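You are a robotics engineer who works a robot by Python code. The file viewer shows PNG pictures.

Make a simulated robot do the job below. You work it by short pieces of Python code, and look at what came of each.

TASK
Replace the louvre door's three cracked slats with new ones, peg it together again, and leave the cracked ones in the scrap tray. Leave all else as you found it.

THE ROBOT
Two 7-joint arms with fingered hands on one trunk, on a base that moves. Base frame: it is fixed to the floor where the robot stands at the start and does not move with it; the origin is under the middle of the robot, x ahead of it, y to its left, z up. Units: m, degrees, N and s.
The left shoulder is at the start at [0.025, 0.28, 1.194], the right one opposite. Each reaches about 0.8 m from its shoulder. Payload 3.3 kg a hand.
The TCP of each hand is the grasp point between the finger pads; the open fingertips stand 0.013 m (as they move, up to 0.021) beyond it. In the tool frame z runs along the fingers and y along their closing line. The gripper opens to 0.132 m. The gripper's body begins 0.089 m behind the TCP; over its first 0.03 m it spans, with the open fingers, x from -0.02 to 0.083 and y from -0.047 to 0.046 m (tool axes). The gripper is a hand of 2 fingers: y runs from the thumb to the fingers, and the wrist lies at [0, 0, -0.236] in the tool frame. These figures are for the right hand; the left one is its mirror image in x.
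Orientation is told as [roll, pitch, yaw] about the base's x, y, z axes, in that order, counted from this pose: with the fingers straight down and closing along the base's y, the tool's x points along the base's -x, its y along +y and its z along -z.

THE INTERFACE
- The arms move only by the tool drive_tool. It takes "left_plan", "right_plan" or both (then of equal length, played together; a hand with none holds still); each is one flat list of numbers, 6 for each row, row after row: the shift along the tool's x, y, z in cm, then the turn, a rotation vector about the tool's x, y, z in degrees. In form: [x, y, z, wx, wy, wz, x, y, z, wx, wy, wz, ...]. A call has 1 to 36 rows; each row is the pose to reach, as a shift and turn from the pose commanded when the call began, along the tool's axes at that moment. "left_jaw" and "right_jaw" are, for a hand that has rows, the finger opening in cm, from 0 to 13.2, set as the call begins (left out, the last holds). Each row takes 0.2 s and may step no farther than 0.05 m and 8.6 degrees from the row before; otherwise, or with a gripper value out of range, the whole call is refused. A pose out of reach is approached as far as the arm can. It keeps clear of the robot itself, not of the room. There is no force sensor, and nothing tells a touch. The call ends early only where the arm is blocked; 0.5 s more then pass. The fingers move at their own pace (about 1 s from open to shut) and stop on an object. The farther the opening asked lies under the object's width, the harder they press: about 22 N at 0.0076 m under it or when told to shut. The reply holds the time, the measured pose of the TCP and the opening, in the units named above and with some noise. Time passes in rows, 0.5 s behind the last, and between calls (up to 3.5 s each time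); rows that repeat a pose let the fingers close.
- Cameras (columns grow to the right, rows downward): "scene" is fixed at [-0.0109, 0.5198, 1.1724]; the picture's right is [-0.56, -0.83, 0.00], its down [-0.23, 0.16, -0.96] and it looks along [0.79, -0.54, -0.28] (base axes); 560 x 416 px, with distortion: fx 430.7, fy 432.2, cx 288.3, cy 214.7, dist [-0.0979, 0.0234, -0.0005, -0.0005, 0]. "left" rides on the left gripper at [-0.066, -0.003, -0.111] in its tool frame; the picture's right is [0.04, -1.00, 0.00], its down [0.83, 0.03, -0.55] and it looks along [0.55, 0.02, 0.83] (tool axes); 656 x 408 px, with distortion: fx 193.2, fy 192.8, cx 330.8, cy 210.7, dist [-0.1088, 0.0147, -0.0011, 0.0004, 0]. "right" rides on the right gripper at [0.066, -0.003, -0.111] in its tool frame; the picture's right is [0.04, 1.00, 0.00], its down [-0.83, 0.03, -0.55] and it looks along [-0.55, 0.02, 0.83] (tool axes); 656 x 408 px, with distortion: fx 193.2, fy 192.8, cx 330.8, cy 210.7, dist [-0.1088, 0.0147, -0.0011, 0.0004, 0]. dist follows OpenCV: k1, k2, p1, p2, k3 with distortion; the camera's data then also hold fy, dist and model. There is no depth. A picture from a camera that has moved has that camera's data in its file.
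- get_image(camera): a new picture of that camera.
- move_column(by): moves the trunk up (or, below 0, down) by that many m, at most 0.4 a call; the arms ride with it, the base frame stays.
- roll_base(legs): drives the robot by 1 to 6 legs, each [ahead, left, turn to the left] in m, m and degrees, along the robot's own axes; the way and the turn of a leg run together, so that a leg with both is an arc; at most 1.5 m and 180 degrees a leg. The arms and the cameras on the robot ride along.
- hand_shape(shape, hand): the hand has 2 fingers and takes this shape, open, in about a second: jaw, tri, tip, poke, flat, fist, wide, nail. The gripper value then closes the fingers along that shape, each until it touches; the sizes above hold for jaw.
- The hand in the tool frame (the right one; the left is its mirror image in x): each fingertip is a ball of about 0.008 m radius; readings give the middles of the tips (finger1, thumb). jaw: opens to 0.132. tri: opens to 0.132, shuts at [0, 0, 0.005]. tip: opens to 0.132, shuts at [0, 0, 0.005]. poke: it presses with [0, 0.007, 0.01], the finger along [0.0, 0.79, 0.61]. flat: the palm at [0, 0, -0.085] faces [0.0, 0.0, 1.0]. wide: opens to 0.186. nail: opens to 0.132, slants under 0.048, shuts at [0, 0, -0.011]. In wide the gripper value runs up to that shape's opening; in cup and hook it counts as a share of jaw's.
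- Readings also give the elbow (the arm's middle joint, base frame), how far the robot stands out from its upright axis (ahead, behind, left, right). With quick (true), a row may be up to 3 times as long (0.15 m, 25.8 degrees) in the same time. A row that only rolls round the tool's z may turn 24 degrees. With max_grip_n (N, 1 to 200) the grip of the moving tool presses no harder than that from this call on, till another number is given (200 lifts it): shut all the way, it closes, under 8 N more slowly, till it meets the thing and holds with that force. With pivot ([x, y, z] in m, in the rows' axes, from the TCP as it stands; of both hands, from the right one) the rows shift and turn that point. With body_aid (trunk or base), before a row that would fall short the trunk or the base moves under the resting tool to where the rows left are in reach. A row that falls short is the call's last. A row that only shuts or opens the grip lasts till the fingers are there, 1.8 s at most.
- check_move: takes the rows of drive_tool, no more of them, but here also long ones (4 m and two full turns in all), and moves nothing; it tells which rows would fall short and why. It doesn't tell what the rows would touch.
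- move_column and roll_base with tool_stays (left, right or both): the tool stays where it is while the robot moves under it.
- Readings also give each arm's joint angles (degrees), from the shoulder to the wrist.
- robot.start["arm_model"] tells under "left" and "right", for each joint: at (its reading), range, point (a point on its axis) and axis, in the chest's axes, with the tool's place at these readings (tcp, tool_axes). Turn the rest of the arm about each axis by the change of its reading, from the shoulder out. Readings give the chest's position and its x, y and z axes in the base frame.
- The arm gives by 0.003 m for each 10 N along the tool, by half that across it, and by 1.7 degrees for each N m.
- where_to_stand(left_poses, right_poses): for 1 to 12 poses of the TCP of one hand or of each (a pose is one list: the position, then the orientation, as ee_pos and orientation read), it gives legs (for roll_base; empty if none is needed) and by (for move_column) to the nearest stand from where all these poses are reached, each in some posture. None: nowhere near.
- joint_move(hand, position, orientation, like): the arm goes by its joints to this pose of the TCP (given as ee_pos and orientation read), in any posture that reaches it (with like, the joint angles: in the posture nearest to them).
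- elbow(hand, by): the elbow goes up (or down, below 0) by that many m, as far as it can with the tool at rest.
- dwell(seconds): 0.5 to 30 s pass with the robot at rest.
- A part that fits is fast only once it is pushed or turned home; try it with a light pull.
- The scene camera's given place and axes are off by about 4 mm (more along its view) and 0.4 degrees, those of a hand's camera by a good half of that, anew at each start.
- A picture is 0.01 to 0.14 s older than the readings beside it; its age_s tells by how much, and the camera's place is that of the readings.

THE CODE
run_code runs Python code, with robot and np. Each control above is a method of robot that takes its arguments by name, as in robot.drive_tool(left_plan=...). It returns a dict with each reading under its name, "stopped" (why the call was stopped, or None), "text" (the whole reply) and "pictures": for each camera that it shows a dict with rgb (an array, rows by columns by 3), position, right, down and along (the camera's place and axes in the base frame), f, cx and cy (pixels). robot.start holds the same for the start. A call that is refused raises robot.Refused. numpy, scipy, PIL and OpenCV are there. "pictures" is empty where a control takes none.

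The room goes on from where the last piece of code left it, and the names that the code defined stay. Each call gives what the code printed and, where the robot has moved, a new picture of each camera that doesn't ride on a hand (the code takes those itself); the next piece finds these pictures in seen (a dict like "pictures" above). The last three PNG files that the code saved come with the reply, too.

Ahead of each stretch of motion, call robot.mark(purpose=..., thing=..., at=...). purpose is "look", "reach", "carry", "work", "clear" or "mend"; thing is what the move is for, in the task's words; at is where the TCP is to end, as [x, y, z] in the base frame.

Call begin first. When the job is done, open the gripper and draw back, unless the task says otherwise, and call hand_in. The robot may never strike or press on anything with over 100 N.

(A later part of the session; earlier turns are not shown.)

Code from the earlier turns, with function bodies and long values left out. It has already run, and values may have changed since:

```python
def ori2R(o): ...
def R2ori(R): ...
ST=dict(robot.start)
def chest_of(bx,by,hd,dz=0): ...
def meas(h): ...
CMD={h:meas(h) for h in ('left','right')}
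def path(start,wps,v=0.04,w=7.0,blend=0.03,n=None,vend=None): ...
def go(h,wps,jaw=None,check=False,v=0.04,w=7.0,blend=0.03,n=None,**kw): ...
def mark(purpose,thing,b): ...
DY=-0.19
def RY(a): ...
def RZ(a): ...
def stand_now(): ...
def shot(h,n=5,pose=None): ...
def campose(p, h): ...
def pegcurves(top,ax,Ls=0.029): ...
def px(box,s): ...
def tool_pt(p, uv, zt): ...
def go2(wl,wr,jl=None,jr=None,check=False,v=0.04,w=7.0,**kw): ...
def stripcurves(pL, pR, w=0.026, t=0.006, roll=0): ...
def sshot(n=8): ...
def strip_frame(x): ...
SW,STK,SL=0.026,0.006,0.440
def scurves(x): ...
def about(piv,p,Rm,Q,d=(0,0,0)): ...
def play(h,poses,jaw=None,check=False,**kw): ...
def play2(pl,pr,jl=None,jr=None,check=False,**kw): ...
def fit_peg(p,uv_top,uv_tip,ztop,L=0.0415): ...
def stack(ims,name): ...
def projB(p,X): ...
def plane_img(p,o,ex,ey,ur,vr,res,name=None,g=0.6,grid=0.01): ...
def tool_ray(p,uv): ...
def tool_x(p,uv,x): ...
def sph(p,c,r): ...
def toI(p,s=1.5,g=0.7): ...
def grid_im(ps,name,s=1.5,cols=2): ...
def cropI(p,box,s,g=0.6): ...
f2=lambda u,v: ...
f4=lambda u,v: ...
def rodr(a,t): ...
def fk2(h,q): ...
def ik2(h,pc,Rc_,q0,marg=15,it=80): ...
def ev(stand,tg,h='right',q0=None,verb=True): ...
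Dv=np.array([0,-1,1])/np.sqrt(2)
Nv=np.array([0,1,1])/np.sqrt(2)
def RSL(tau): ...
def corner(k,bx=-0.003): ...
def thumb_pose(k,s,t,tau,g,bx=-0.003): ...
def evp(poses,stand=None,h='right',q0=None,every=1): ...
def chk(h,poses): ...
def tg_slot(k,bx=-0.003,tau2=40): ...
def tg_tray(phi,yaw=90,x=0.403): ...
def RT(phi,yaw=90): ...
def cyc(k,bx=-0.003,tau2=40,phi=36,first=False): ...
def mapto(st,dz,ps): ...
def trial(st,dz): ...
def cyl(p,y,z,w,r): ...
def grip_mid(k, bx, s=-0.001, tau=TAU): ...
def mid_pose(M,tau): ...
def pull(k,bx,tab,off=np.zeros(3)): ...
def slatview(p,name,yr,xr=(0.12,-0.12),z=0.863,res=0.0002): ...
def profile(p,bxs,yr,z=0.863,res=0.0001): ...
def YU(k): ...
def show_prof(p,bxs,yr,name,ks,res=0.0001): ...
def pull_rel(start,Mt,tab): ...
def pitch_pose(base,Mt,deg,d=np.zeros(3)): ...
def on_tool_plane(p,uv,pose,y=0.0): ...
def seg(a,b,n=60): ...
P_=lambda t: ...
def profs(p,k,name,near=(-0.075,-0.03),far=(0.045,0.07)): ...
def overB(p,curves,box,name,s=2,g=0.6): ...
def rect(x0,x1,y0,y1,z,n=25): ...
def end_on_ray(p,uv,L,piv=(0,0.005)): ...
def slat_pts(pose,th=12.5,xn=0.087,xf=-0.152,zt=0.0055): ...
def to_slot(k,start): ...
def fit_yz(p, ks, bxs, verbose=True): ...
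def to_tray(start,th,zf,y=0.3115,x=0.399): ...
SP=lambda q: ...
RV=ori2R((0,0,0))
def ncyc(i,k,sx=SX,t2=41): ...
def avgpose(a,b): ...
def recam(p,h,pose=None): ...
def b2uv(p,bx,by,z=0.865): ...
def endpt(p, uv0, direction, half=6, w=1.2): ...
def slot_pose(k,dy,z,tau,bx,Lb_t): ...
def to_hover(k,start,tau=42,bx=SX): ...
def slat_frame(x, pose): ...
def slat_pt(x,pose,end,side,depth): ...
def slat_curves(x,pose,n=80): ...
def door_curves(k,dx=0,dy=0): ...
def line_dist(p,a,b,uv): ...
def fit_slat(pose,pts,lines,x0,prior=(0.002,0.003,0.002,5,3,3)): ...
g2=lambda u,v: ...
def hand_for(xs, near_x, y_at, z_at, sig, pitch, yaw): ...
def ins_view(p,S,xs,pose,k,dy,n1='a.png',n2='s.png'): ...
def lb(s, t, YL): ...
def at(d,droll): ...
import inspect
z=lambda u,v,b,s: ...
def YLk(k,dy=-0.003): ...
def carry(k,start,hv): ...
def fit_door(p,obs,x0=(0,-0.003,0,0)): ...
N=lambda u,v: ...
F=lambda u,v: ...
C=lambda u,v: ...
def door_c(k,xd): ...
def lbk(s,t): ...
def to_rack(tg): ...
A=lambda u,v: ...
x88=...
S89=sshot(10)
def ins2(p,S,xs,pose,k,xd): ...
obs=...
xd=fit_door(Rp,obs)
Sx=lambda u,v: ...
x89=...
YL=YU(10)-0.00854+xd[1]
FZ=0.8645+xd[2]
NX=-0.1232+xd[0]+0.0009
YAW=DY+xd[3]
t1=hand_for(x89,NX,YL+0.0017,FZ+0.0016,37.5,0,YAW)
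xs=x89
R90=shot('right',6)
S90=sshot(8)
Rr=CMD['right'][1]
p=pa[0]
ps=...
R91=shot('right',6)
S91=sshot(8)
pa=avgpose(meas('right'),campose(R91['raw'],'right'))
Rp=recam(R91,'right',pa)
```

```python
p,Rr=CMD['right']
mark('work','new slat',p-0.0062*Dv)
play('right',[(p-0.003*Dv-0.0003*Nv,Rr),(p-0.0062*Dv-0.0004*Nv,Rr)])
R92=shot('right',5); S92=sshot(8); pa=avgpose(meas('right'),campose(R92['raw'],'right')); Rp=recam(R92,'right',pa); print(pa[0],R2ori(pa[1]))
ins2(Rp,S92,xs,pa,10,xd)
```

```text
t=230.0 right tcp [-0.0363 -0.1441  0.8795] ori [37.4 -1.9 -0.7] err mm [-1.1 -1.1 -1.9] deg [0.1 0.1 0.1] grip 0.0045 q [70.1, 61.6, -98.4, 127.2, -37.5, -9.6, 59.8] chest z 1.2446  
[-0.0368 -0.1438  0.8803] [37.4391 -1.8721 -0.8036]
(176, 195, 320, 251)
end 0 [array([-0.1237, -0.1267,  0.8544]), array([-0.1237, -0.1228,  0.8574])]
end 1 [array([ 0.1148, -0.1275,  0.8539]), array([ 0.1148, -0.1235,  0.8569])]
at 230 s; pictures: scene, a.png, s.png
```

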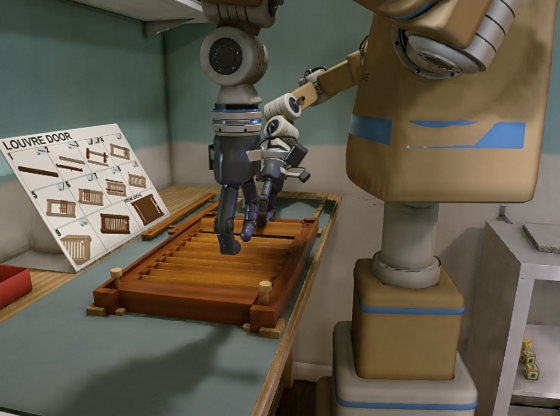

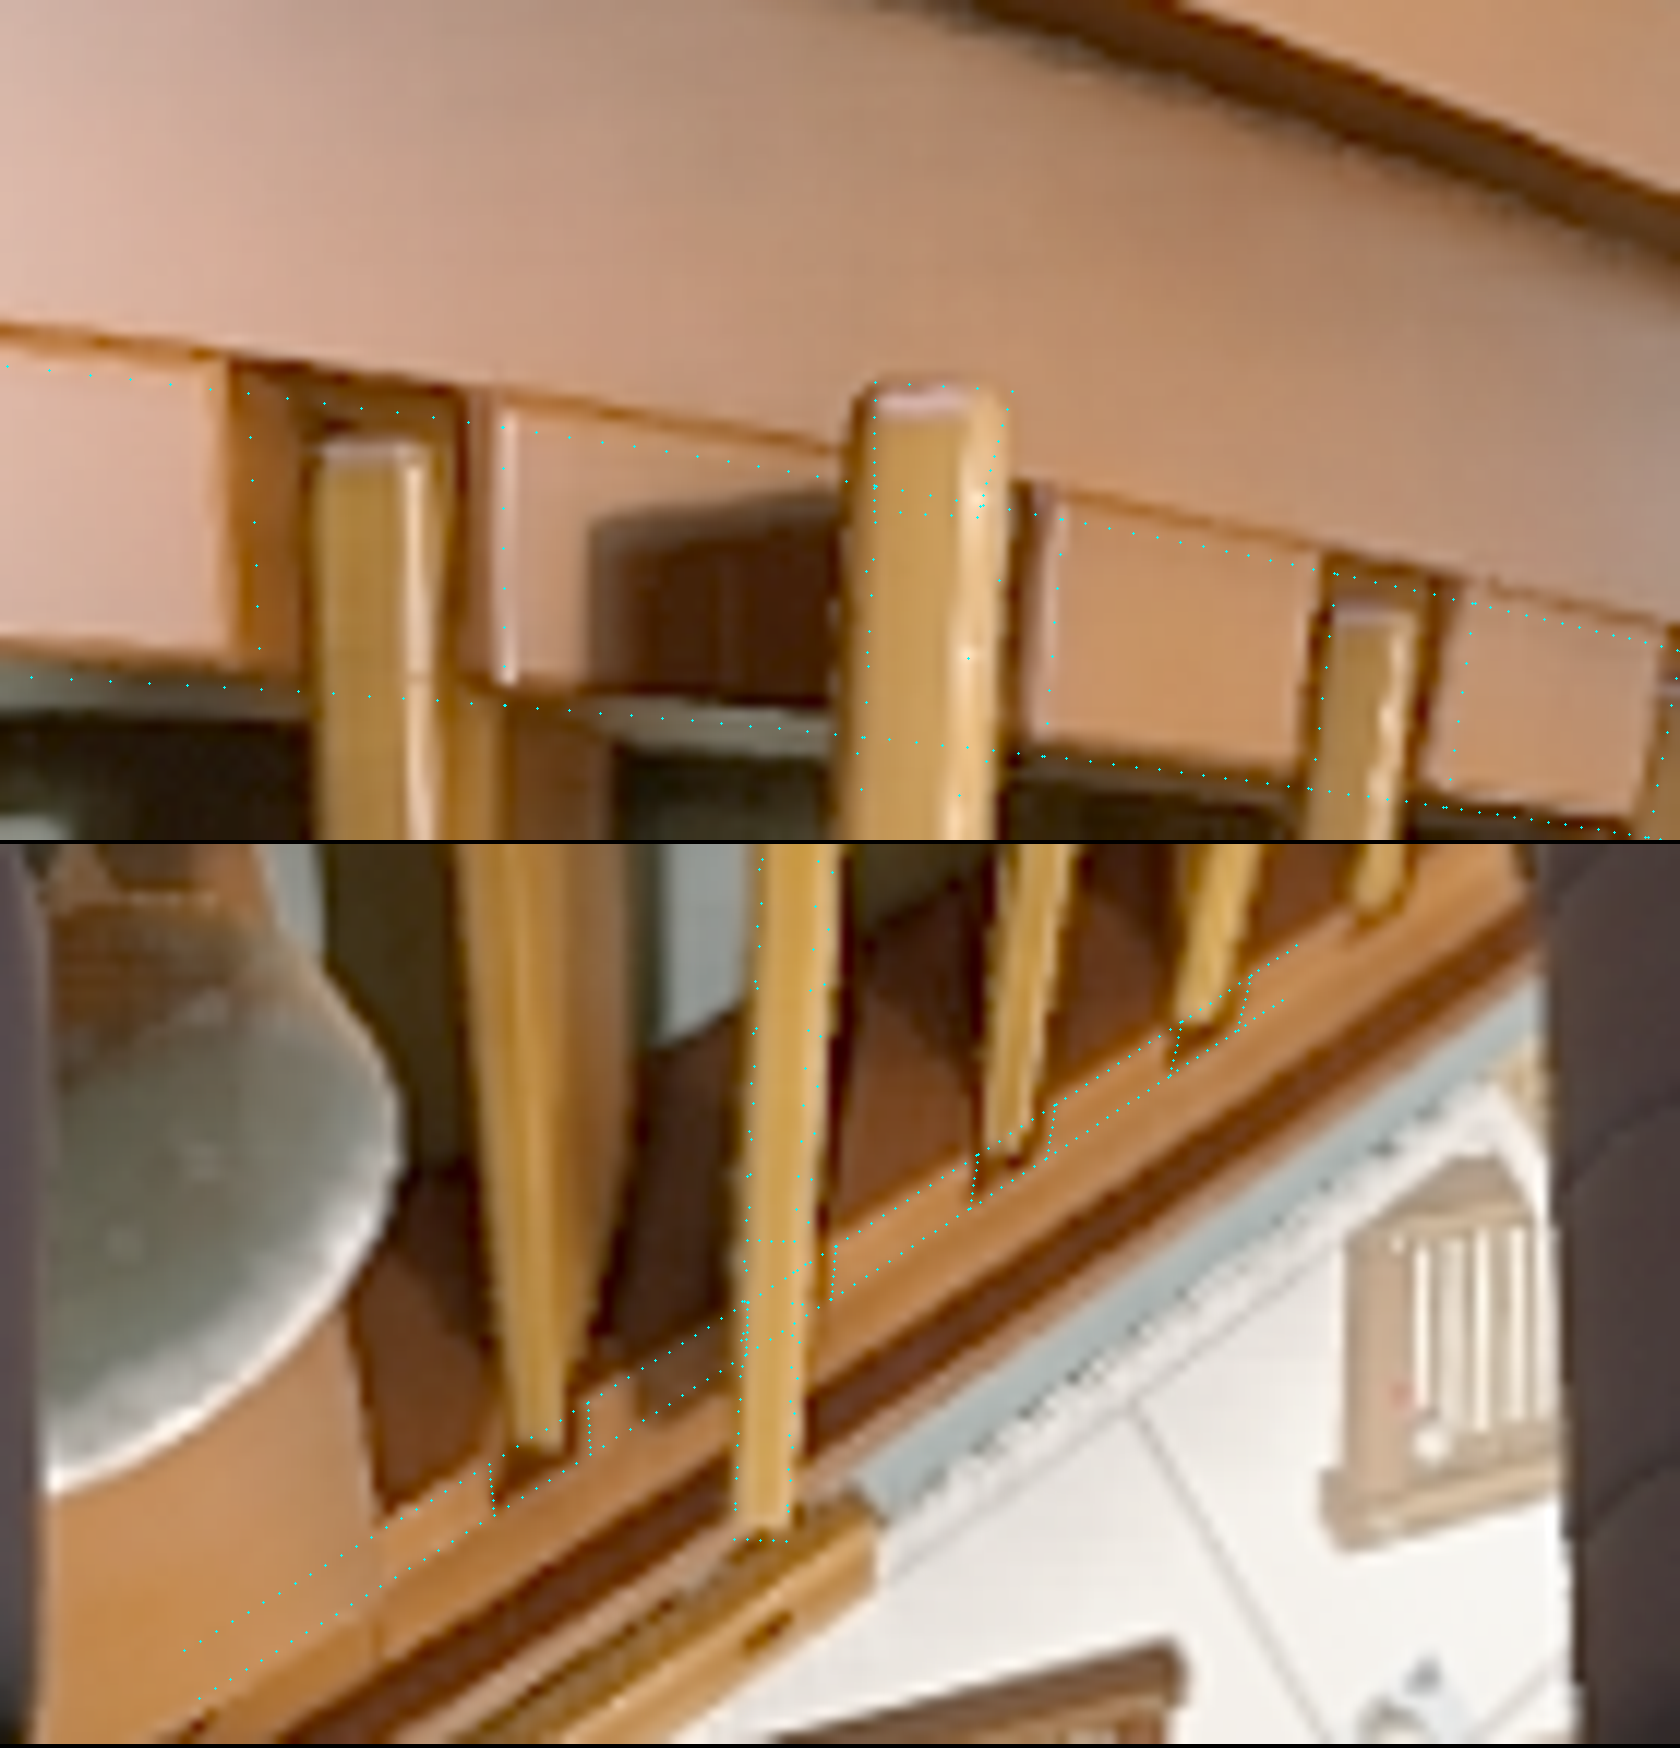

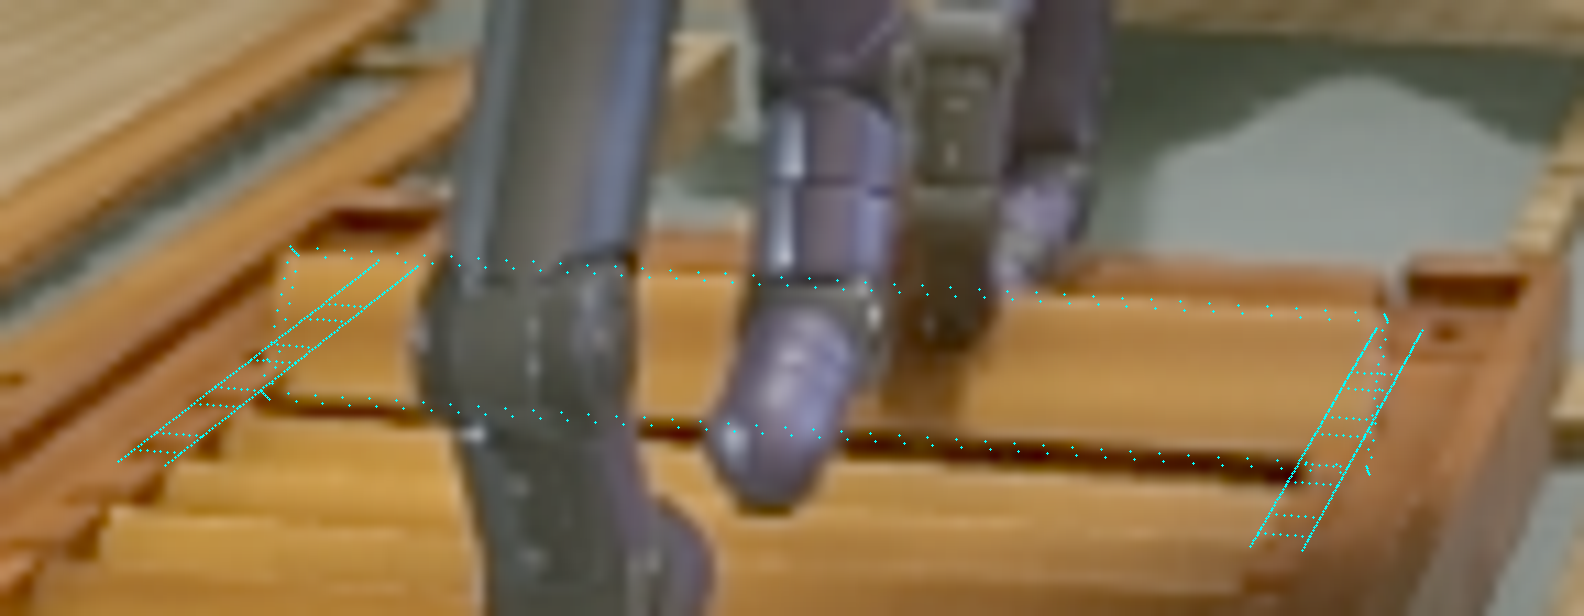

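```python
p,Rr=CMD['right']; U=np.array([0,-0.55,0.835])
e=p+0.002*Nv+0.03*U+np.array([-0.002,0,0])
mark('clear','new slat',e)
play('right',[(p+0.002*Nv+0.001*U,Rr),(p+0.002*Nv+0.006*U,Rr),(p+0.002*Nv+0.018*U+np.array([-0.001,0,0]),Rr),(e,Rr)],jaw=1.5)
R93=shot('right',6); S93=sshot(10); pa=avgpose(meas('right'),campose(R93['raw'],'right')); Rp=recam(R93,'right',pa)
cropI(R93,(160,10,520,330),5).save('a.png'); cropI(S93,(140,205,325,285),10).save('s.png')
```

```text
t=231.3 right tcp [-0.0387 -0.1584  0.9074] ori [37.4 -2.  -0.7] err mm [-1.5 -0.3 -0.5] deg [ 0.1 -0.   0.1] grip 0.0154 q [73.8, 66.0, -96.5, 131.1, -41.4, -6.5, 62.6] chest z 1.2446
at 231 s; pictures: scene, a.png, s.png
```

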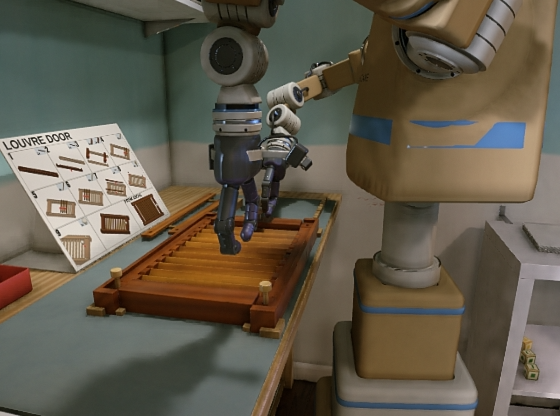

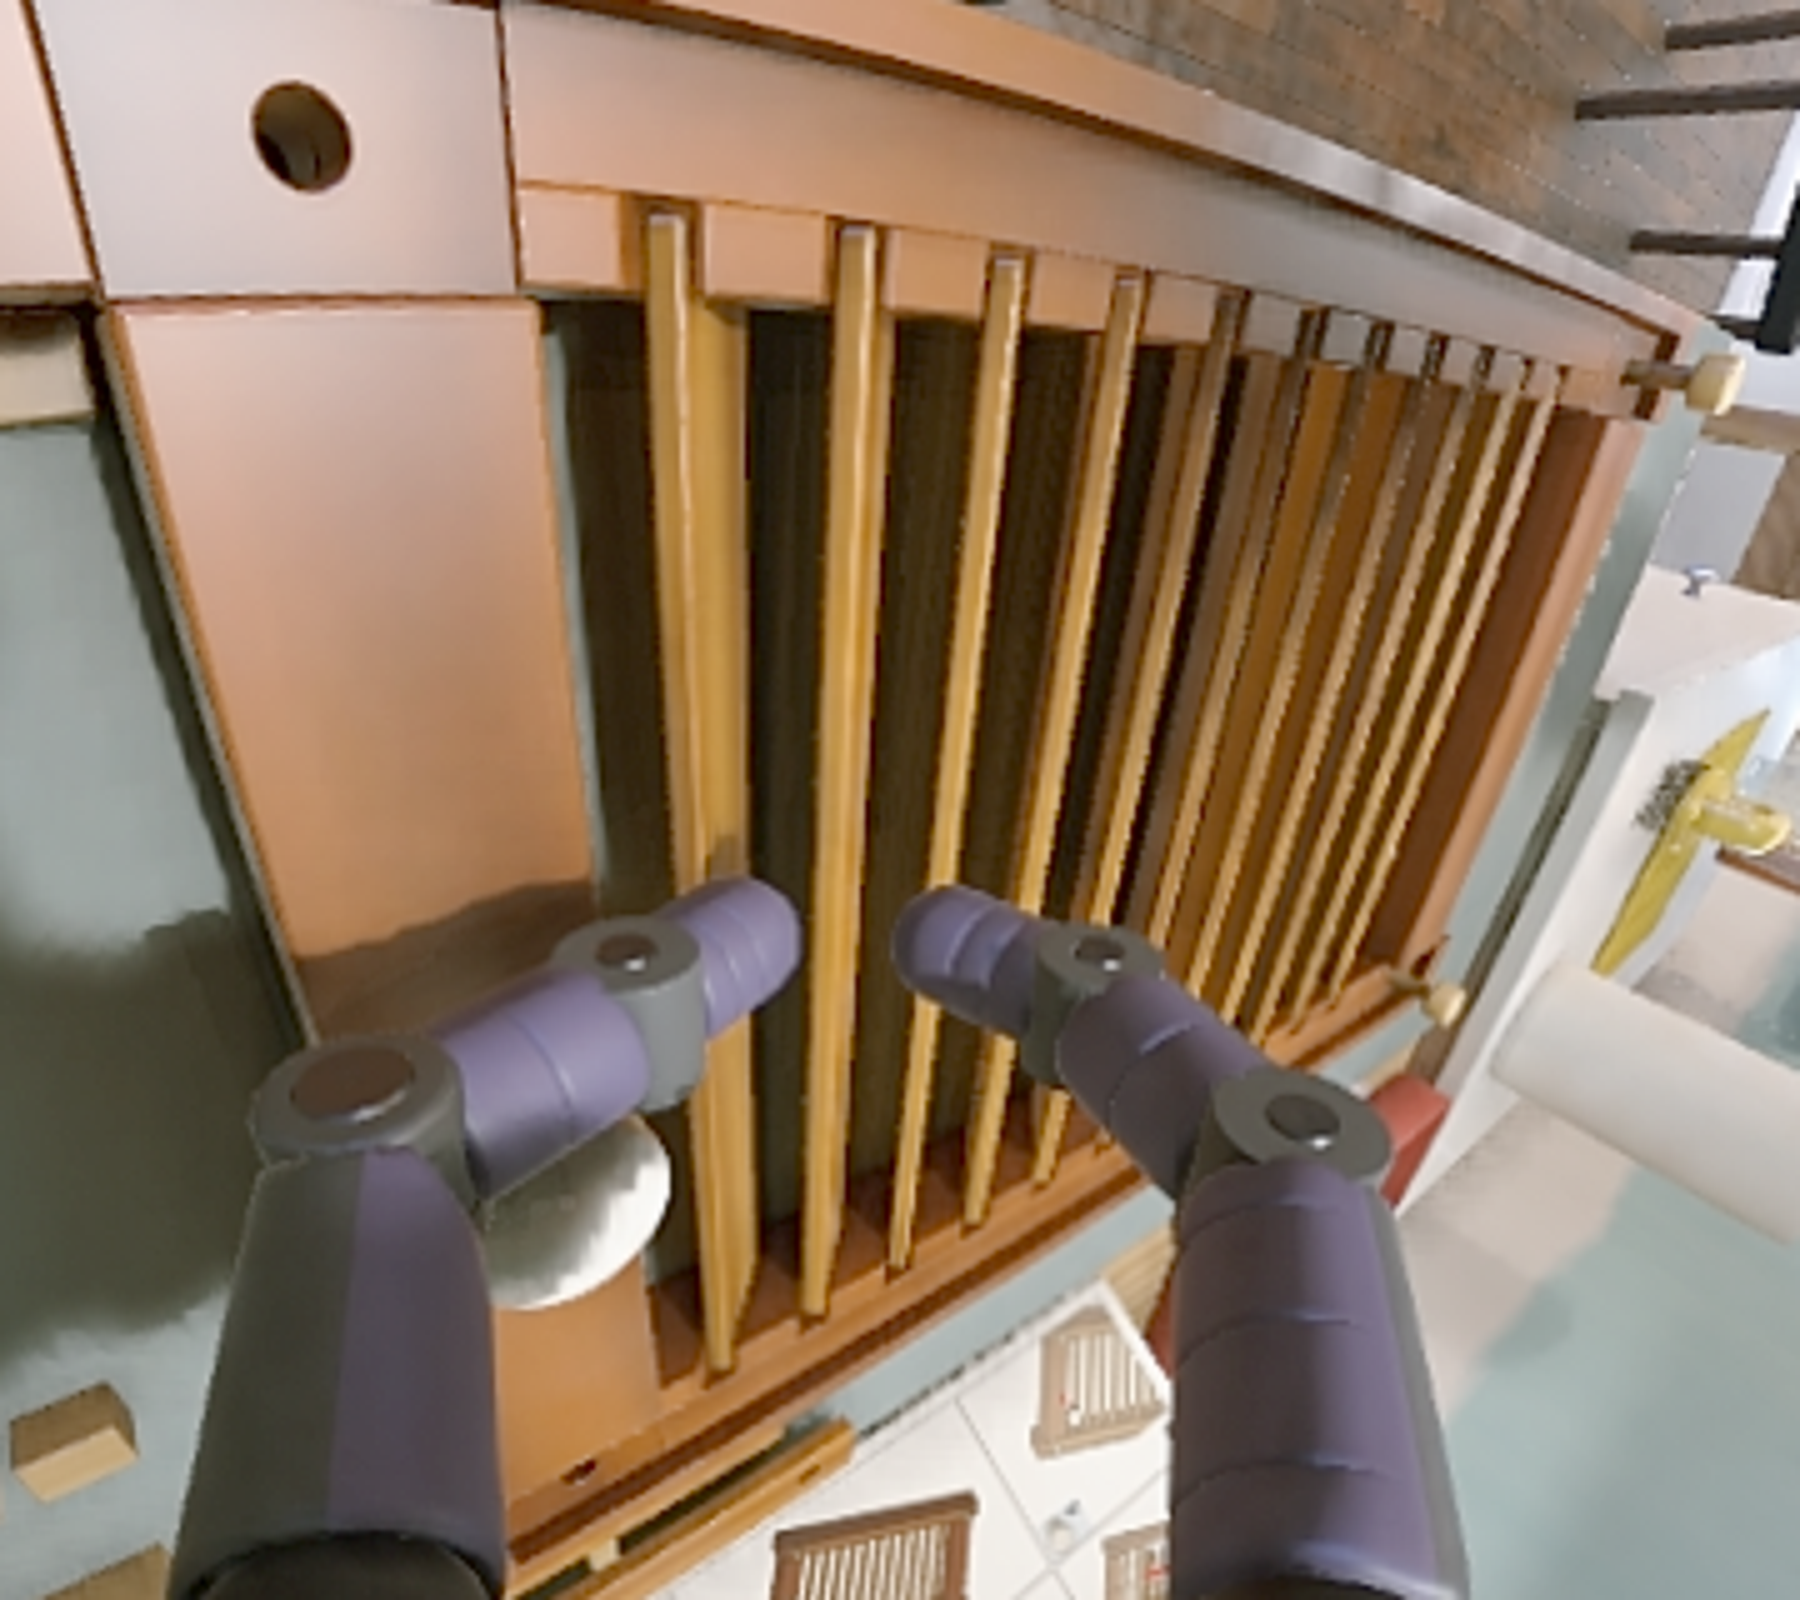

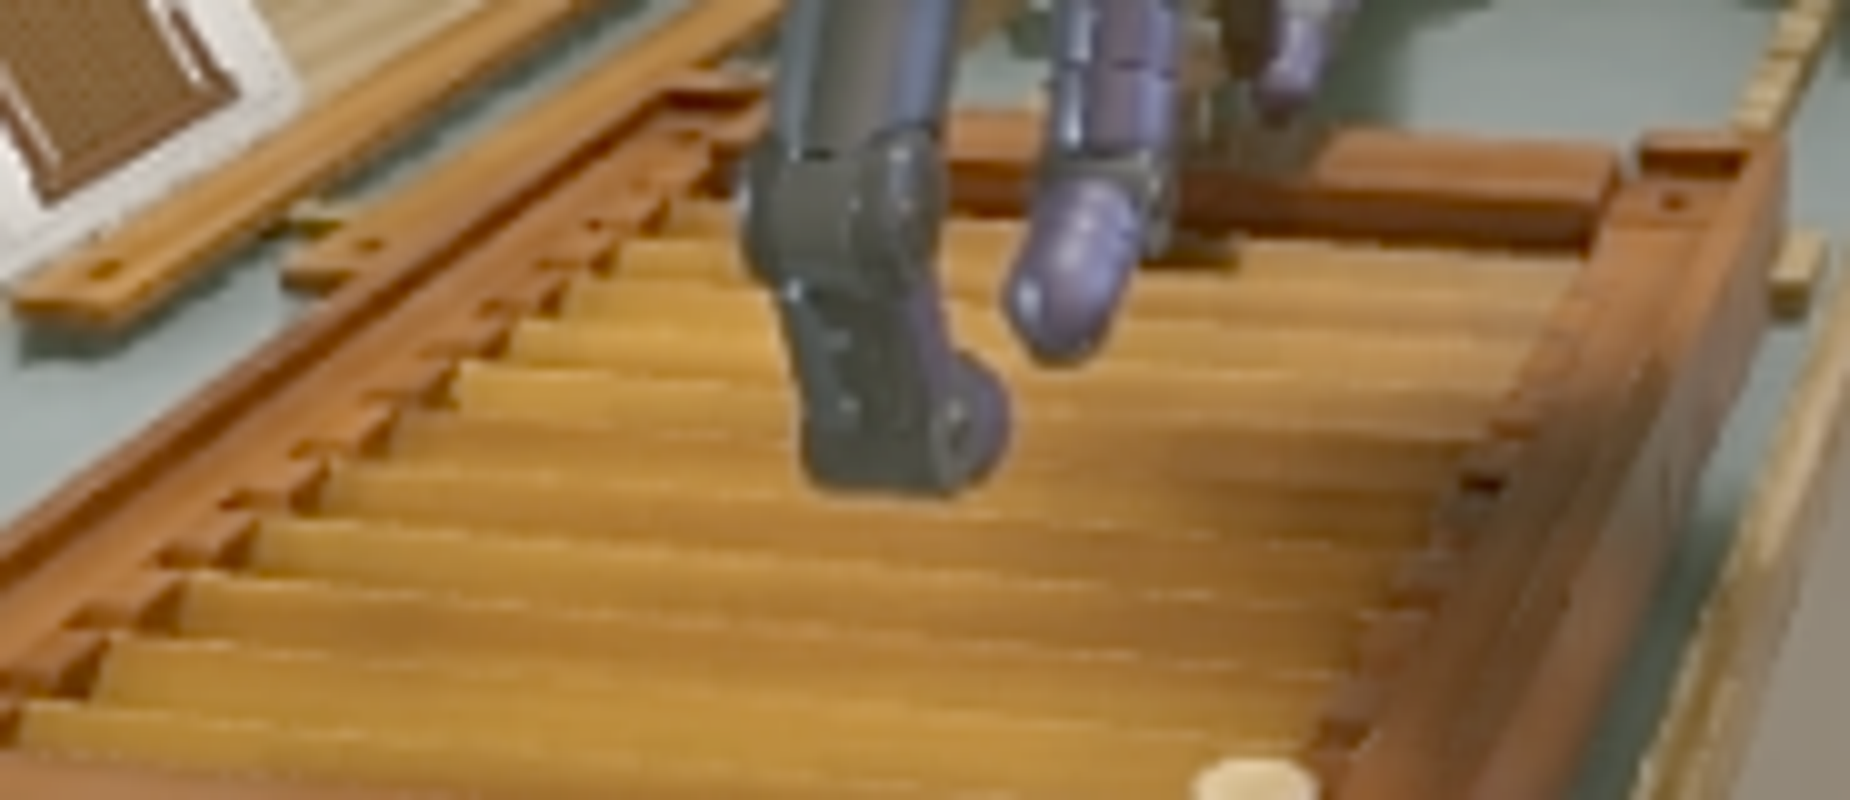

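```python
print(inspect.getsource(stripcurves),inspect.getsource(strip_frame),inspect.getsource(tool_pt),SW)
L93=shot('left',5); pl=avgpose(meas('left'),campose(L93['raw'],'left')); Lp=recam(L93,'left',pl); print(pl[0])
cs=rect(0.226,0.252,-0.535,-0.095,0.844,60)+rect(0.171,0.197,-0.572,-0.132,0.844,60)
overB(S93,cs,(135,180,245,245),'s.png',14)
cs=pegcurves(np.array([0.122,0.200,0.8945]),(0,0,-1))+pegcurves(np.array([-0.1275,0.200,0.8945]),(0,0,-1))
stack([overB(Lp,cs,(270,255,345,310),None,14),overB(Lp,cs,(245,110,320,165),None,14)],'a.png')
RS90=ori2R((0,0,90)); LV=ori2R((0,0,180))
wr=[(np.array([-0.02,-0.175,0.935]),RZ(8)@RSL(30)),(np.array([0.20,-0.30,0.92]),RZ(80)@RSL(3)),(np.array([0.239,-0.315,0.875]),RS90)]
wl=[(np.array([0.10,0.205,0.945]),LV),(np.array([0.122,0.200,0.915]),LV)]
r=go2(wl,wr,check=True)
```

```text
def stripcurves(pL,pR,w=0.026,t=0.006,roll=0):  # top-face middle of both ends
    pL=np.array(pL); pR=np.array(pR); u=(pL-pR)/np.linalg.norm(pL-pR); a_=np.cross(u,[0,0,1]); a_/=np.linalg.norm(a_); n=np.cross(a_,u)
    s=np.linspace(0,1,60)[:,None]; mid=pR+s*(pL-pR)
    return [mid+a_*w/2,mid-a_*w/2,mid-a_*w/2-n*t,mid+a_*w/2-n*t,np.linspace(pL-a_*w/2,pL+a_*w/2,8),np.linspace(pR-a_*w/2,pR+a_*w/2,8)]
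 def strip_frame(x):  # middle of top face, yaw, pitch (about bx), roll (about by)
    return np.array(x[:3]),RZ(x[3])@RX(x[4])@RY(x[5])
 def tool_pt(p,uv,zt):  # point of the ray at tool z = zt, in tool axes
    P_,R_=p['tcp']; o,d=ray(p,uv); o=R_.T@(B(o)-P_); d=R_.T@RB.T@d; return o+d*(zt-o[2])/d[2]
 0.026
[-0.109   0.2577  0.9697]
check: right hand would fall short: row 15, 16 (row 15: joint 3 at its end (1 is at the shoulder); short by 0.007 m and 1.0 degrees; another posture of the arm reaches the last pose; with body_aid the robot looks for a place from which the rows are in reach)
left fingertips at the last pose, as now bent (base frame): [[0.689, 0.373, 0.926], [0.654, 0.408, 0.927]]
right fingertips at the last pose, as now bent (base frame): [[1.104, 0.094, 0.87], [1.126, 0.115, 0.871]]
at 231 s; pictures: scene, s.png, a.png
```

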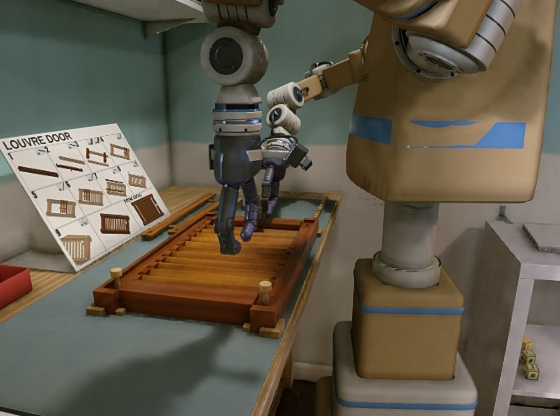

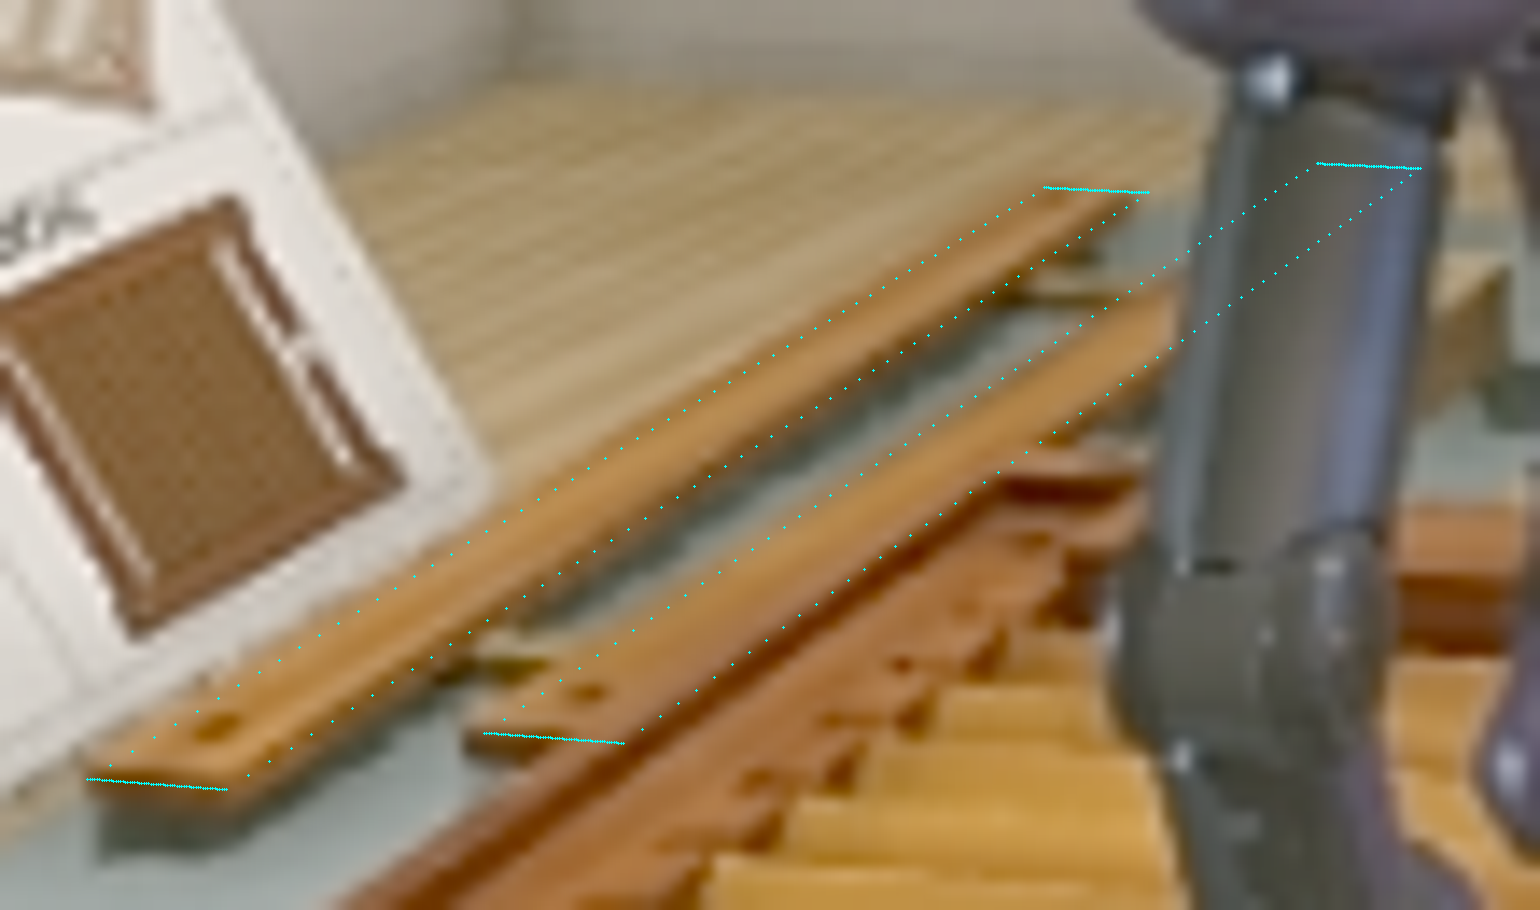

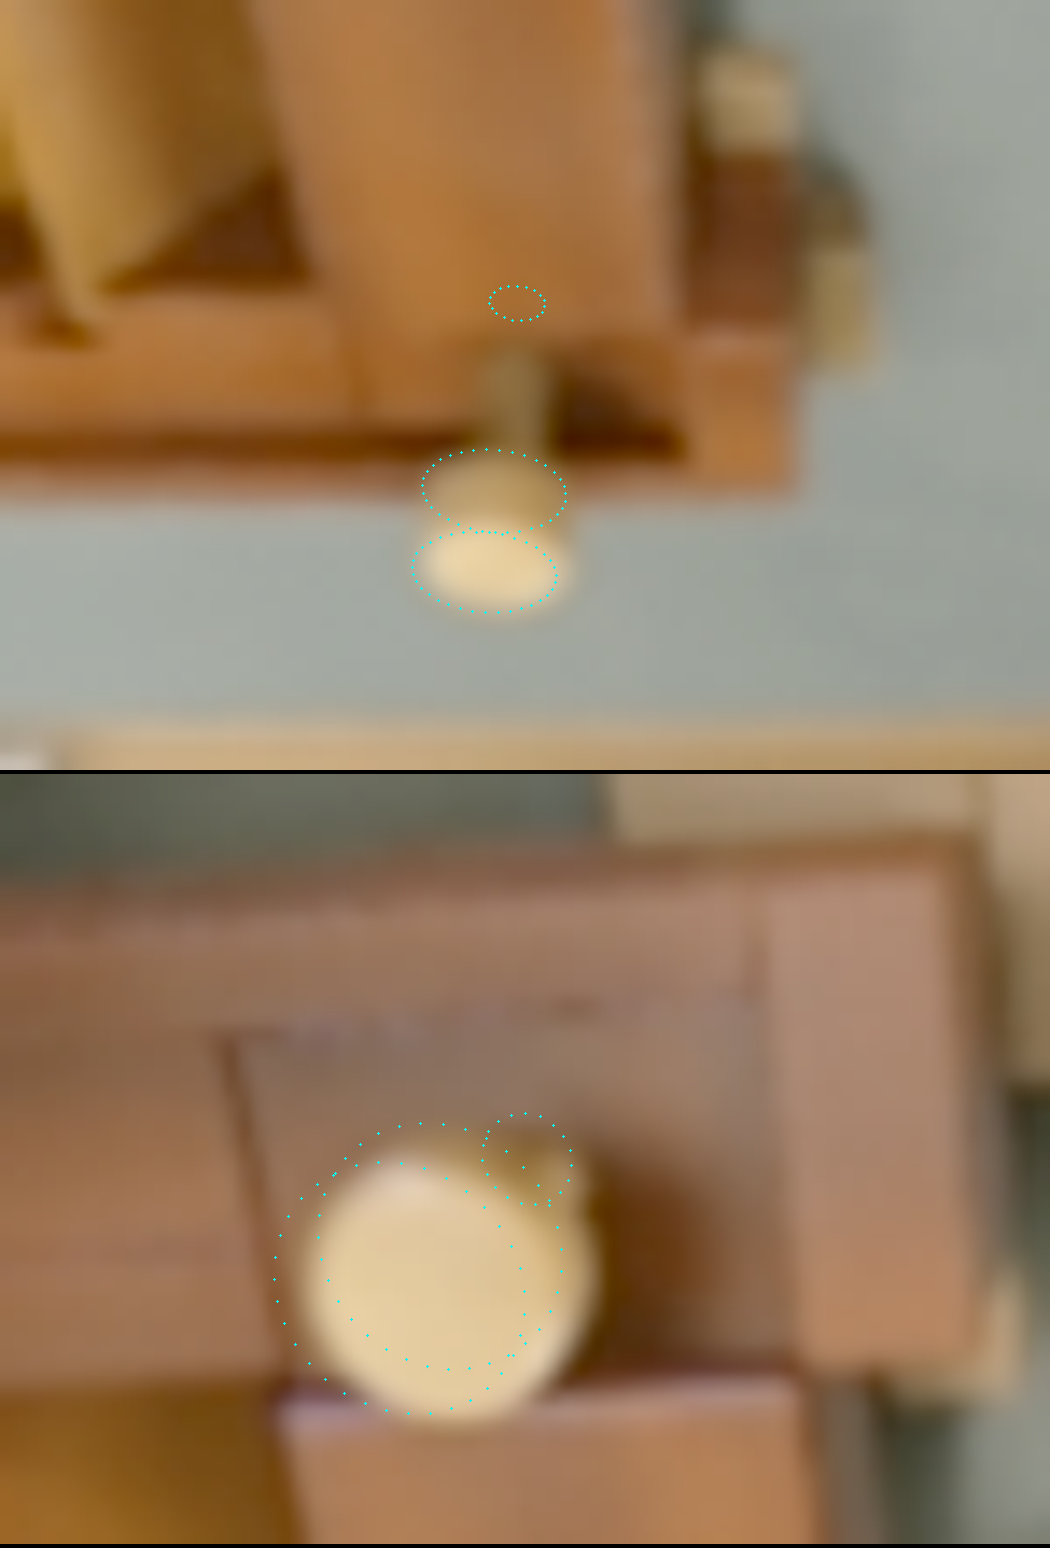

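```python
print([j['range'] for j in robot.start['arm_model']['right']['joints']] if 'joints' in robot.start['arm_model']['right'] else robot.start['arm_model']['right'])
print(stand_now(), ST['right_joint angles'], ST['left_joint angles'])
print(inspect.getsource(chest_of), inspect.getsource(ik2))
tgR=[('farrest',(0.239,-0.315,0.846),RS90),('farhov',(0.239,-0.315,0.93),RS90),('farreb',(0.122,0,0.885),RS90),('nearrest',(0.184,-0.352,0.846),RS90),('nearreb',(-0.1275,0,0.885),RS90),('nearhov',(-0.1275,0,0.93),RS90),
     ('holder',(0.125,-0.306,0.92),RV),('FR',(0.122,-0.2,0.88),RV),('NR',(-0.1275,-0.2,0.88),RV),('NRh',(-0.1275,-0.2,0.93),RV)]
ev(stand_now(),tgR);
```

```text
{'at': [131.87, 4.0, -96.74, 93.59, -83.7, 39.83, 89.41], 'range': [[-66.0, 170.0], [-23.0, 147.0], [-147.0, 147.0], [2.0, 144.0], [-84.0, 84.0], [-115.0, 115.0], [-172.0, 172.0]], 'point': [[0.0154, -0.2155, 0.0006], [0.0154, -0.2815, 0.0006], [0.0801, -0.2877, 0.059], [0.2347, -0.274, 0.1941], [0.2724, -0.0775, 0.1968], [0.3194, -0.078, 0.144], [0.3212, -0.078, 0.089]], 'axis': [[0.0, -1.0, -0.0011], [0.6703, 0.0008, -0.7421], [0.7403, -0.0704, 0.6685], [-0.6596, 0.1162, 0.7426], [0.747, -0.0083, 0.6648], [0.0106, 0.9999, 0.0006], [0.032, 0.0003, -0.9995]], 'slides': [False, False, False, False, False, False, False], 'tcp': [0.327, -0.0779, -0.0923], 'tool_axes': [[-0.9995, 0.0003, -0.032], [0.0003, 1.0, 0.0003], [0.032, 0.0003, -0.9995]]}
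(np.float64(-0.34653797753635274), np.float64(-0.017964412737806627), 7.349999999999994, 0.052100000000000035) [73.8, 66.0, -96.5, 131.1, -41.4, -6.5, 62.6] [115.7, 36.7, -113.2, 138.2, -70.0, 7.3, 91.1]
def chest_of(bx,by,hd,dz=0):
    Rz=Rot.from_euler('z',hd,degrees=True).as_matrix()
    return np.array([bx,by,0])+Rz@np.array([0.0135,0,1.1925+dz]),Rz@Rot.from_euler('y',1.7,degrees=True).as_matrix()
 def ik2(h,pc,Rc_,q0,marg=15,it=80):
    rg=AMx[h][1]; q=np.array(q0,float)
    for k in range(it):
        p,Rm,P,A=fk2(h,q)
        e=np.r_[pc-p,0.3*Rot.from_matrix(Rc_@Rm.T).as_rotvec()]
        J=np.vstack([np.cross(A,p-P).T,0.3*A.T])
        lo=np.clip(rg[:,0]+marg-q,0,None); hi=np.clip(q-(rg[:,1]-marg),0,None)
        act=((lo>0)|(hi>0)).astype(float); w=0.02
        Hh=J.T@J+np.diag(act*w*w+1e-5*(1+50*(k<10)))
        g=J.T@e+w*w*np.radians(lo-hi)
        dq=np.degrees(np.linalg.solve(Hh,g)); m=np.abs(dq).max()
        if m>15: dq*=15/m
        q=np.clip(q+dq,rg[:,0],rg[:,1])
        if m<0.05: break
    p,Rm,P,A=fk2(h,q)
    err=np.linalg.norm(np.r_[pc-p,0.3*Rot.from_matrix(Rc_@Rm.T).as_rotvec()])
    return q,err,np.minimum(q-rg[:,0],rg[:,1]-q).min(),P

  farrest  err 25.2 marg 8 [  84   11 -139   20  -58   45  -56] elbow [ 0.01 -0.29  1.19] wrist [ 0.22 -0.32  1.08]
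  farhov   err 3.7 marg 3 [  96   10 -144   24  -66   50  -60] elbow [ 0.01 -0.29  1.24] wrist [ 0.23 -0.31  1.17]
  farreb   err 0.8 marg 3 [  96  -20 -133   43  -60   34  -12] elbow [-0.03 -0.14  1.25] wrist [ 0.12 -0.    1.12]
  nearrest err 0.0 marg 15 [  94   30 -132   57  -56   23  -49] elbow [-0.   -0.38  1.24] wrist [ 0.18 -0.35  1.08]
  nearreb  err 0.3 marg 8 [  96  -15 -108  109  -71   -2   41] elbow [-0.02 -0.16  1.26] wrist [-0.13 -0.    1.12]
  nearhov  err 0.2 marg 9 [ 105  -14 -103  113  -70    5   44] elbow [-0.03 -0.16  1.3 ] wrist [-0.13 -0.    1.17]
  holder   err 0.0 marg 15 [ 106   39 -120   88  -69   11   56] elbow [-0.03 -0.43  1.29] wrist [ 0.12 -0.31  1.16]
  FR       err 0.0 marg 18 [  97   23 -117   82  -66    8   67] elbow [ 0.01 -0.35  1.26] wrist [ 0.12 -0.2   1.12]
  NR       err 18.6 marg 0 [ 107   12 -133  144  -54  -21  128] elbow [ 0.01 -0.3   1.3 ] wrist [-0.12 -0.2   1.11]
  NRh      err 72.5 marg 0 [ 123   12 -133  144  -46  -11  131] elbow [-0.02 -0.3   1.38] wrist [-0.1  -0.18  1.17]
at 231 s; pictures: none, as the robot has not moved
```

```python
print({k:v for k,v in ST.items() if 'left' not in k and 'right' not in k or 'stand' in k})
for lean in (0,3,4,5,6):
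    Rl=RY(-lean)@RS90
    wr=[(np.array([-0.02,-0.175,0.935]),RZ(8)@RSL(30)),(np.array([0.20,-0.30,0.91]),RY(-lean)@RZ(80)@RSL(3)),(np.array([0.239,-0.315,0.875]),Rl),(np.array([0.239,-0.315,0.845]),Rl),(np.array([0.235,-0.31,0.91]),Rl),(np.array([0.13,-0.1,0.92]),Rl),(np.array([0.122,0.0,0.91]),Rl),(np.array([0.122,0.0,0.88]),Rl)]
    ps=path(CMD['right'],wr,v=0.048,w=8.4,blend=0.005)
    print(lean,len(ps),chk('right',ps[:36]))
```

```text
{'stopped': None, 'text': "clock: 231.3\nleft_ee_pos: [0.4663, 0.2703, 0.9695]\nleft_orientation: [0.2, 0.0, -135.7]\nleft_grip_width: 0.0318\nleft_shape: nail\nleft_fingertips: [[0.0008, 0.0237, -0.0099], [-0.0006, -0.0247, -0.0116]]\nleft_joint angles: [115.7, 36.7, -113.2, 138.2, -70.0, 7.3, 91.1]\nleft_elbow: [0.301, 0.3707, 1.3385]\nright_ee_pos: [0.808, 0.0214, 0.9074]\nright_orientation: [37.4, -2.0, 43.7]\nright_grip_width: 0.0154\nright_shape: jaw\nright_fingertips: [[0.0001, 0.015, 0.0056], [0.0002, -0.0144, 0.0039]]\nright_joint angles: [73.8, 66.0, -96.5, 131.1, -41.4, -6.5, 62.6]\nright_elbow: [1.0066, -0.2981, 1.1988]\nright joints allow a turn about the tool's z of: [110.0, -230.0]\ntrunk travel left (down, up): [-0.527, 0.234]\nrobot x, y, heading: [0.4899, -0.0939, 51.8]\nstands out: [0.323, 0.304, 0.502, 0.598]\nchest position: [0.4912, -0.0901, 1.2446]\nchest axes: [[0.6147, 0.7886, -0.0172], [-0.7887, 0.6148, 0.0005], [0.011, 0.0132, 0.9999]]", 'clock': 231.3, 'robot x, y, heading': [0.4899, -0.0939, 51.8], 'stands out': [0.323, 0.304, 0.502, 0.598], 'chest position': [0.4912, -0.0901, 1.2446], 'chest axes': [[0.6147, 0.7886, -0.0172], [-0.7887, 0.6148, 0.0005], [0.011, 0.0132, 0.9999]], 'pictures': {'scene': {'position': array([-0.0109,  0.5198,  1.1724]), 'right': array([-0.5616, -0.8274,  0.    ]), 'down': array([-0.2301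,  0.1562, -0.9605]), 'along': array([ 0.7947, -0.5395, -0.2782]), 'f': 430.7, 'cx': 288.3, 'cy': 214.7, 'fy': 432.2, 'dist': array([-0.0979,  0.0234, -0.0005, -0.0005,  0.    ]), 'model': 'radial', 'age_s': 0.078, 'rgb': array([[[ 55,  66,  59],
        [ 57,  67,  62],
        [ 56,  66,  62],
        ...,
        [180, 168, 146],
        [180, 167, 146],
        [180, 168, 146]],

       [[ 56,  67,  60],
        [ 57,  68,  62],
        [ 57,  67,  63],
        ...,
        [181, 168, 146],
        [181, 168, 146],
        [181, 168, 146]],

       [[ 56,  67,  61],
        [ 58,  69,  63],
        [ 58,  70,  64],
        ...,
        [181, 168, 146],
        [182, 169, 147],
        [181, 169, 146]],

       ...,

       [[181, 174, 169],
        [181, 175, 169],
        [185, 179, 173],
        ...,
        [ 62,  56,  48],
        [ 53,  48,  40],
        [ 49,  44,  35]],

       [[181, 174, 168],
        [181, 173, 168],
        [182, 175, 170],
        ...,
        [ 65,  59,  51],
        [ 57,  52,  44],
        [ 50,  45,  36]],

       [[180, 174, 168],
        [183, 174, 169],
        [182, 174, 170],
        ...,
        [ 68,  62,  54],
        [ 63,  58,  49],
        [ 55,  51,  42]]], shape=(416, 560, 3), dtype=uint8)}, 'right': {'position': array([ 0.2716, -0.0786,  1.2005]), 'right': array([-0.0419,  0.9991, -0.002 ]), 'down': array([0.8338, 0.0361, 0.5509]), 'along': array([ 0.5505,  0.0214, -0.8345]), 'f': 193.2, 'cx': 330.8, 'cy': 210.7, 'fy': 192.8, 'dist': array([-0.1088,  0.0147, -0.0011,  0.0004,  0.    ]), 'model': 'radial', 'age_s': 0.078, 'rgb': array([[[188, 185, 205],
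        [192, 190, 208],
        [195, 194, 210],
        ...,
        [194, 173, 161],
        [192, 172, 159],
        [192, 172, 159]],

       [[187, 183, 201],
        [188, 186, 203],
        [192, 190, 207],
        ...,
        [192, 171, 159],
        [192, 171, 158],
        [194, 173, 159]],

       [[184, 179, 197],
        [186, 183, 201],
        [188, 186, 203],
        ...,
        [194, 172, 159],
        [194, 172, 160],
        [196, 173, 160]],

       ...,

       [[ 93, 104,  95],
        [ 94, 105,  95],
        [ 92, 104,  95],
        ...,
        [ 95, 112, 112],
        [ 96, 114, 113],
        [ 96, 114, 113]],

       [[ 94, 104,  95],
        [ 93, 104,  95],
        [ 93, 103,  94],
        ...,
        [ 98, 114, 114],
        [ 95, 112, 111],
        [ 96, 114, 112]],

       [[ 92, 102,  93],
        [ 93, 102,  94],
        [ 92, 102,  93],
        ...,
        [ 97, 113, 112],
        [ 96, 113, 111],
        [ 94, 113, 110]]], shape=(408, 656, 3), dtype=uint8)}, 'left': {'position': array([0.4848, 0.3048, 1.1571]), 'right': array([-0.0421, -0.9991,  0.0023]), 'down': array([-0.8318,  0.0363,  0.5538]), 'along': array([-0.5534,  0.0214, -0.8327]), 'f': 193.2, 'cx': 330.8, 'cy': 210.7, 'fy': 192.8, 'dist': array([-0.1088,  0.0147, -0.0011,  0.0004,  0.    ]), 'model': 'radial', 'age_s': 0.086, 'rgb': array([[[ 73,  57,  40],
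        [ 89,  74,  57],
        [103,  88,  73],
        ...,
        [ 67,  57,  41],
        [ 65,  56,  40],
        [ 66,  57,  40]],

       [[ 68,  49,  31],
        [ 73,  55,  37],
        [ 86,  69,  53],
        ...,
        [ 67,  57,  42],
        [ 67,  58,  42],
        [ 66,  56,  40]],

       [[ 65,  44,  26],
        [ 63,  43,  25],
        [ 70,  51,  33],
        ...,
        [ 68,  57,  41],
        [ 67,  57,  41],
        [ 68,  57,  41]],

       ...,

       [[146, 142, 140],
        [150, 148, 146],
        [151, 149, 147],
        ...,
        [ 61,  43,  18],
        [ 60,  43,  18],
        [ 60,  43,  17]],

       [[152, 148, 147],
        [154, 151, 150],
        [156, 155, 153],
        ...,
        [ 60,  41,  16],
        [ 61,  43,  18],
        [ 60,  43,  17]],

       [[155, 151, 150],
        [157, 154, 153],
        [158, 156, 155],
        ...,
        [ 59,  41,  16],
        [ 61,  43,  18],
        [ 61,  43,  18]]], shape=(408, 656, 3), dtype=uint8)}}, 'arm_model': {'left': {'at': [131.3, 32.22, -119.72, 90.59, -83.76, 32.6, -128.62], 'range': [[-66.0, 170.0], [-23.0, 147.0], [-147.0, 147.0], [2.0, 144.0], [-84.0, 84.0], [-115.0, 115.0], [-172.0, 172.0]], 'point': [[0.0154, 0.2129, 0.0011], [0.0154, 0.2789, 0.0012], [0.0708, 0.3255, 0.0502], [0.219, 0.4132, 0.1628], [0.3696, 0.2816, 0.1646], [0.4013, 0.3054, 0.106], [0.4031, 0.3055, 0.0511]], 'axis': [[0.0, -1.0, -0.0011], [-0.6628, -0.0008, 0.7488], [-0.6334, -0.5327, -0.5613], [0.3777, 0.4203, -0.8251], [-0.6403, -0.5251, -0.5606], [-0.6239, 0.7813, -0.0192], [-0.0326, -0.0014, 0.9995]], 'slides': [False, False, False, False, False, False, False], 'tcp': [0.409, 0.3058, -0.1302], 'tool_axes': [[-0.9995, -0.0001, -0.0326], [-0.0001, 1.0, 0.0014], [0.0326, 0.0014, -0.9995]]},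 'right': {'at': [131.87, 4.0, -96.74, 93.59, -83.7, 39.83, 89.41], 'range': [[-66.0, 170.0], [-23.0, 147.0], [-147.0, 147.0], [2.0, 144.0], [-84.0, 84.0], [-115.0, 115.0], [-172.0, 172.0]], 'point': [[0.0154, -0.2155, 0.0006], [0.0154, -0.2815, 0.0006], [0.0801, -0.2877, 0.059], [0.2347, -0.274, 0.1941], [0.2724, -0.0775, 0.1968], [0.3194, -0.078, 0.144], [0.3212, -0.078, 0.089]], 'axis': [[0.0, -1.0, -0.0011], [0.6703, 0.0008, -0.7421], [0.7403, -0.0704, 0.6685], [-0.6596, 0.1162, 0.7426], [0.747, -0.0083, 0.6648], [0.0106, 0.9999, 0.0006], [0.032, 0.0003, -0.9995]], 'slides': [False, False, False, False, False, False, False], 'tcp': [0.327, -0.0779, -0.0923], 'tool_axes': [[-0.9995, 0.0003, -0.032], [0.0003, 1.0, 0.0003], [0.032, 0.0003, -0.9995]]}}}
0 23 right hand would fall short: row 12, 13, 14, 22, 23 (row 12: joint 3 at its end (1 is at the shoulder); short by 0.006 m and 1.0 degrees; the last pose is in reach with the trunk moved by -0.35 m; with body_aid the robot looks for a place from which the rows are in reach)
3 24 right hand would fall short: row 24 (row 24: the arm would meet the robot's body; short by 0.003 m and 0.0 degrees; the last pose is in reach with the trunk moved by -0.05 m; with body_aid the robot looks for a place from which the rows are in reach)
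4 24 every row is in reach
5 24 every row is in reach
6 24 every row is in reach
at 231 s; pictures: scene
```

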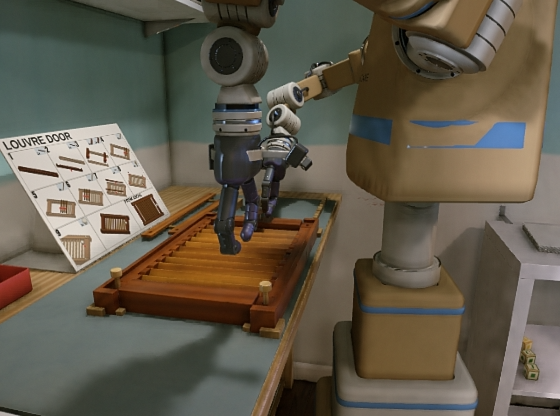

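```python
RL5=RY(-5)@RS90
wr=[(np.array([-0.025,-0.170,0.935]),RZ(8)@RSL(30)),(np.array([0.20,-0.30,0.915]),RY(-5)@RZ(80)@RSL(3)),(np.array([0.238,-0.315,0.868]),RL5)]
wl=[(np.array([0.10,0.205,0.94]),LV),(np.array([0.122,0.2005,0.903]),LV)]
r=go2(wl,wr,check=True)
if 'short' not in r['text']:
    mark('reach','far cover strip and its peg',wr[-1][0])
    go2(wl,wr,jl=3.0,jr=4.0)
    R94=shot('right',6); pa=avgpose(meas('right'),campose(R94['raw'],'right')); Rp=recam(R94,'right',pa)
    L94=shot('left',6); pl=avgpose(meas('left'),campose(L94['raw'],'left')); Lp=recam(L94,'left',pl); S94=sshot(8)
    print(pa[0],pl[0])
    overB(Rp,rect(0.226,0.252,-0.535,-0.095,0.844,100)+rect(0.171,0.197,-0.572,-0.132,0.844,100),(150,0,510,380),'a.png',4)
    overB(Lp,pegcurves(np.array([0.122,0.2005,0.8945]),(0,0,-1)),(240,110,420,250),'b.png',8)
```

```text
check: every row is in reach
left fingertips at the last pose, as now bent (base frame): [[0.688, 0.374, 0.914], [0.654, 0.409, 0.915]]
right fingertips at the last pose, as now bent (base frame): [[1.104, 0.093, 0.862], [1.125, 0.114, 0.865]]
t=235.8 left tcp [0.1229 0.2029 0.904 ] ori [  0.1   0.1 179.9] err mm [0.9 2.4 1. ] deg [-0.1 -0.1 -0.2] grip 0.0306 q [99.2, -0.2, -125.6, 54.0, -64.3, 26.9, 50.2] chest z 1.2421  
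t=235.8 right tcp [ 0.2374 -0.3138  0.8693] ori [-4.9  0.  90.1] err mm [-0.6  1.2  1.3] deg [-0.   0.1  0.1] grip 0.0405 q [92.2, 19.4, -130.8, 39.1, -57.9, 28.1, -53.3] chest z 1.2421  
[ 0.2368 -0.3149  0.8691] [0.1228 0.2016 0.9039]
at 236 s; pictures: scene, a.png, b.png
```

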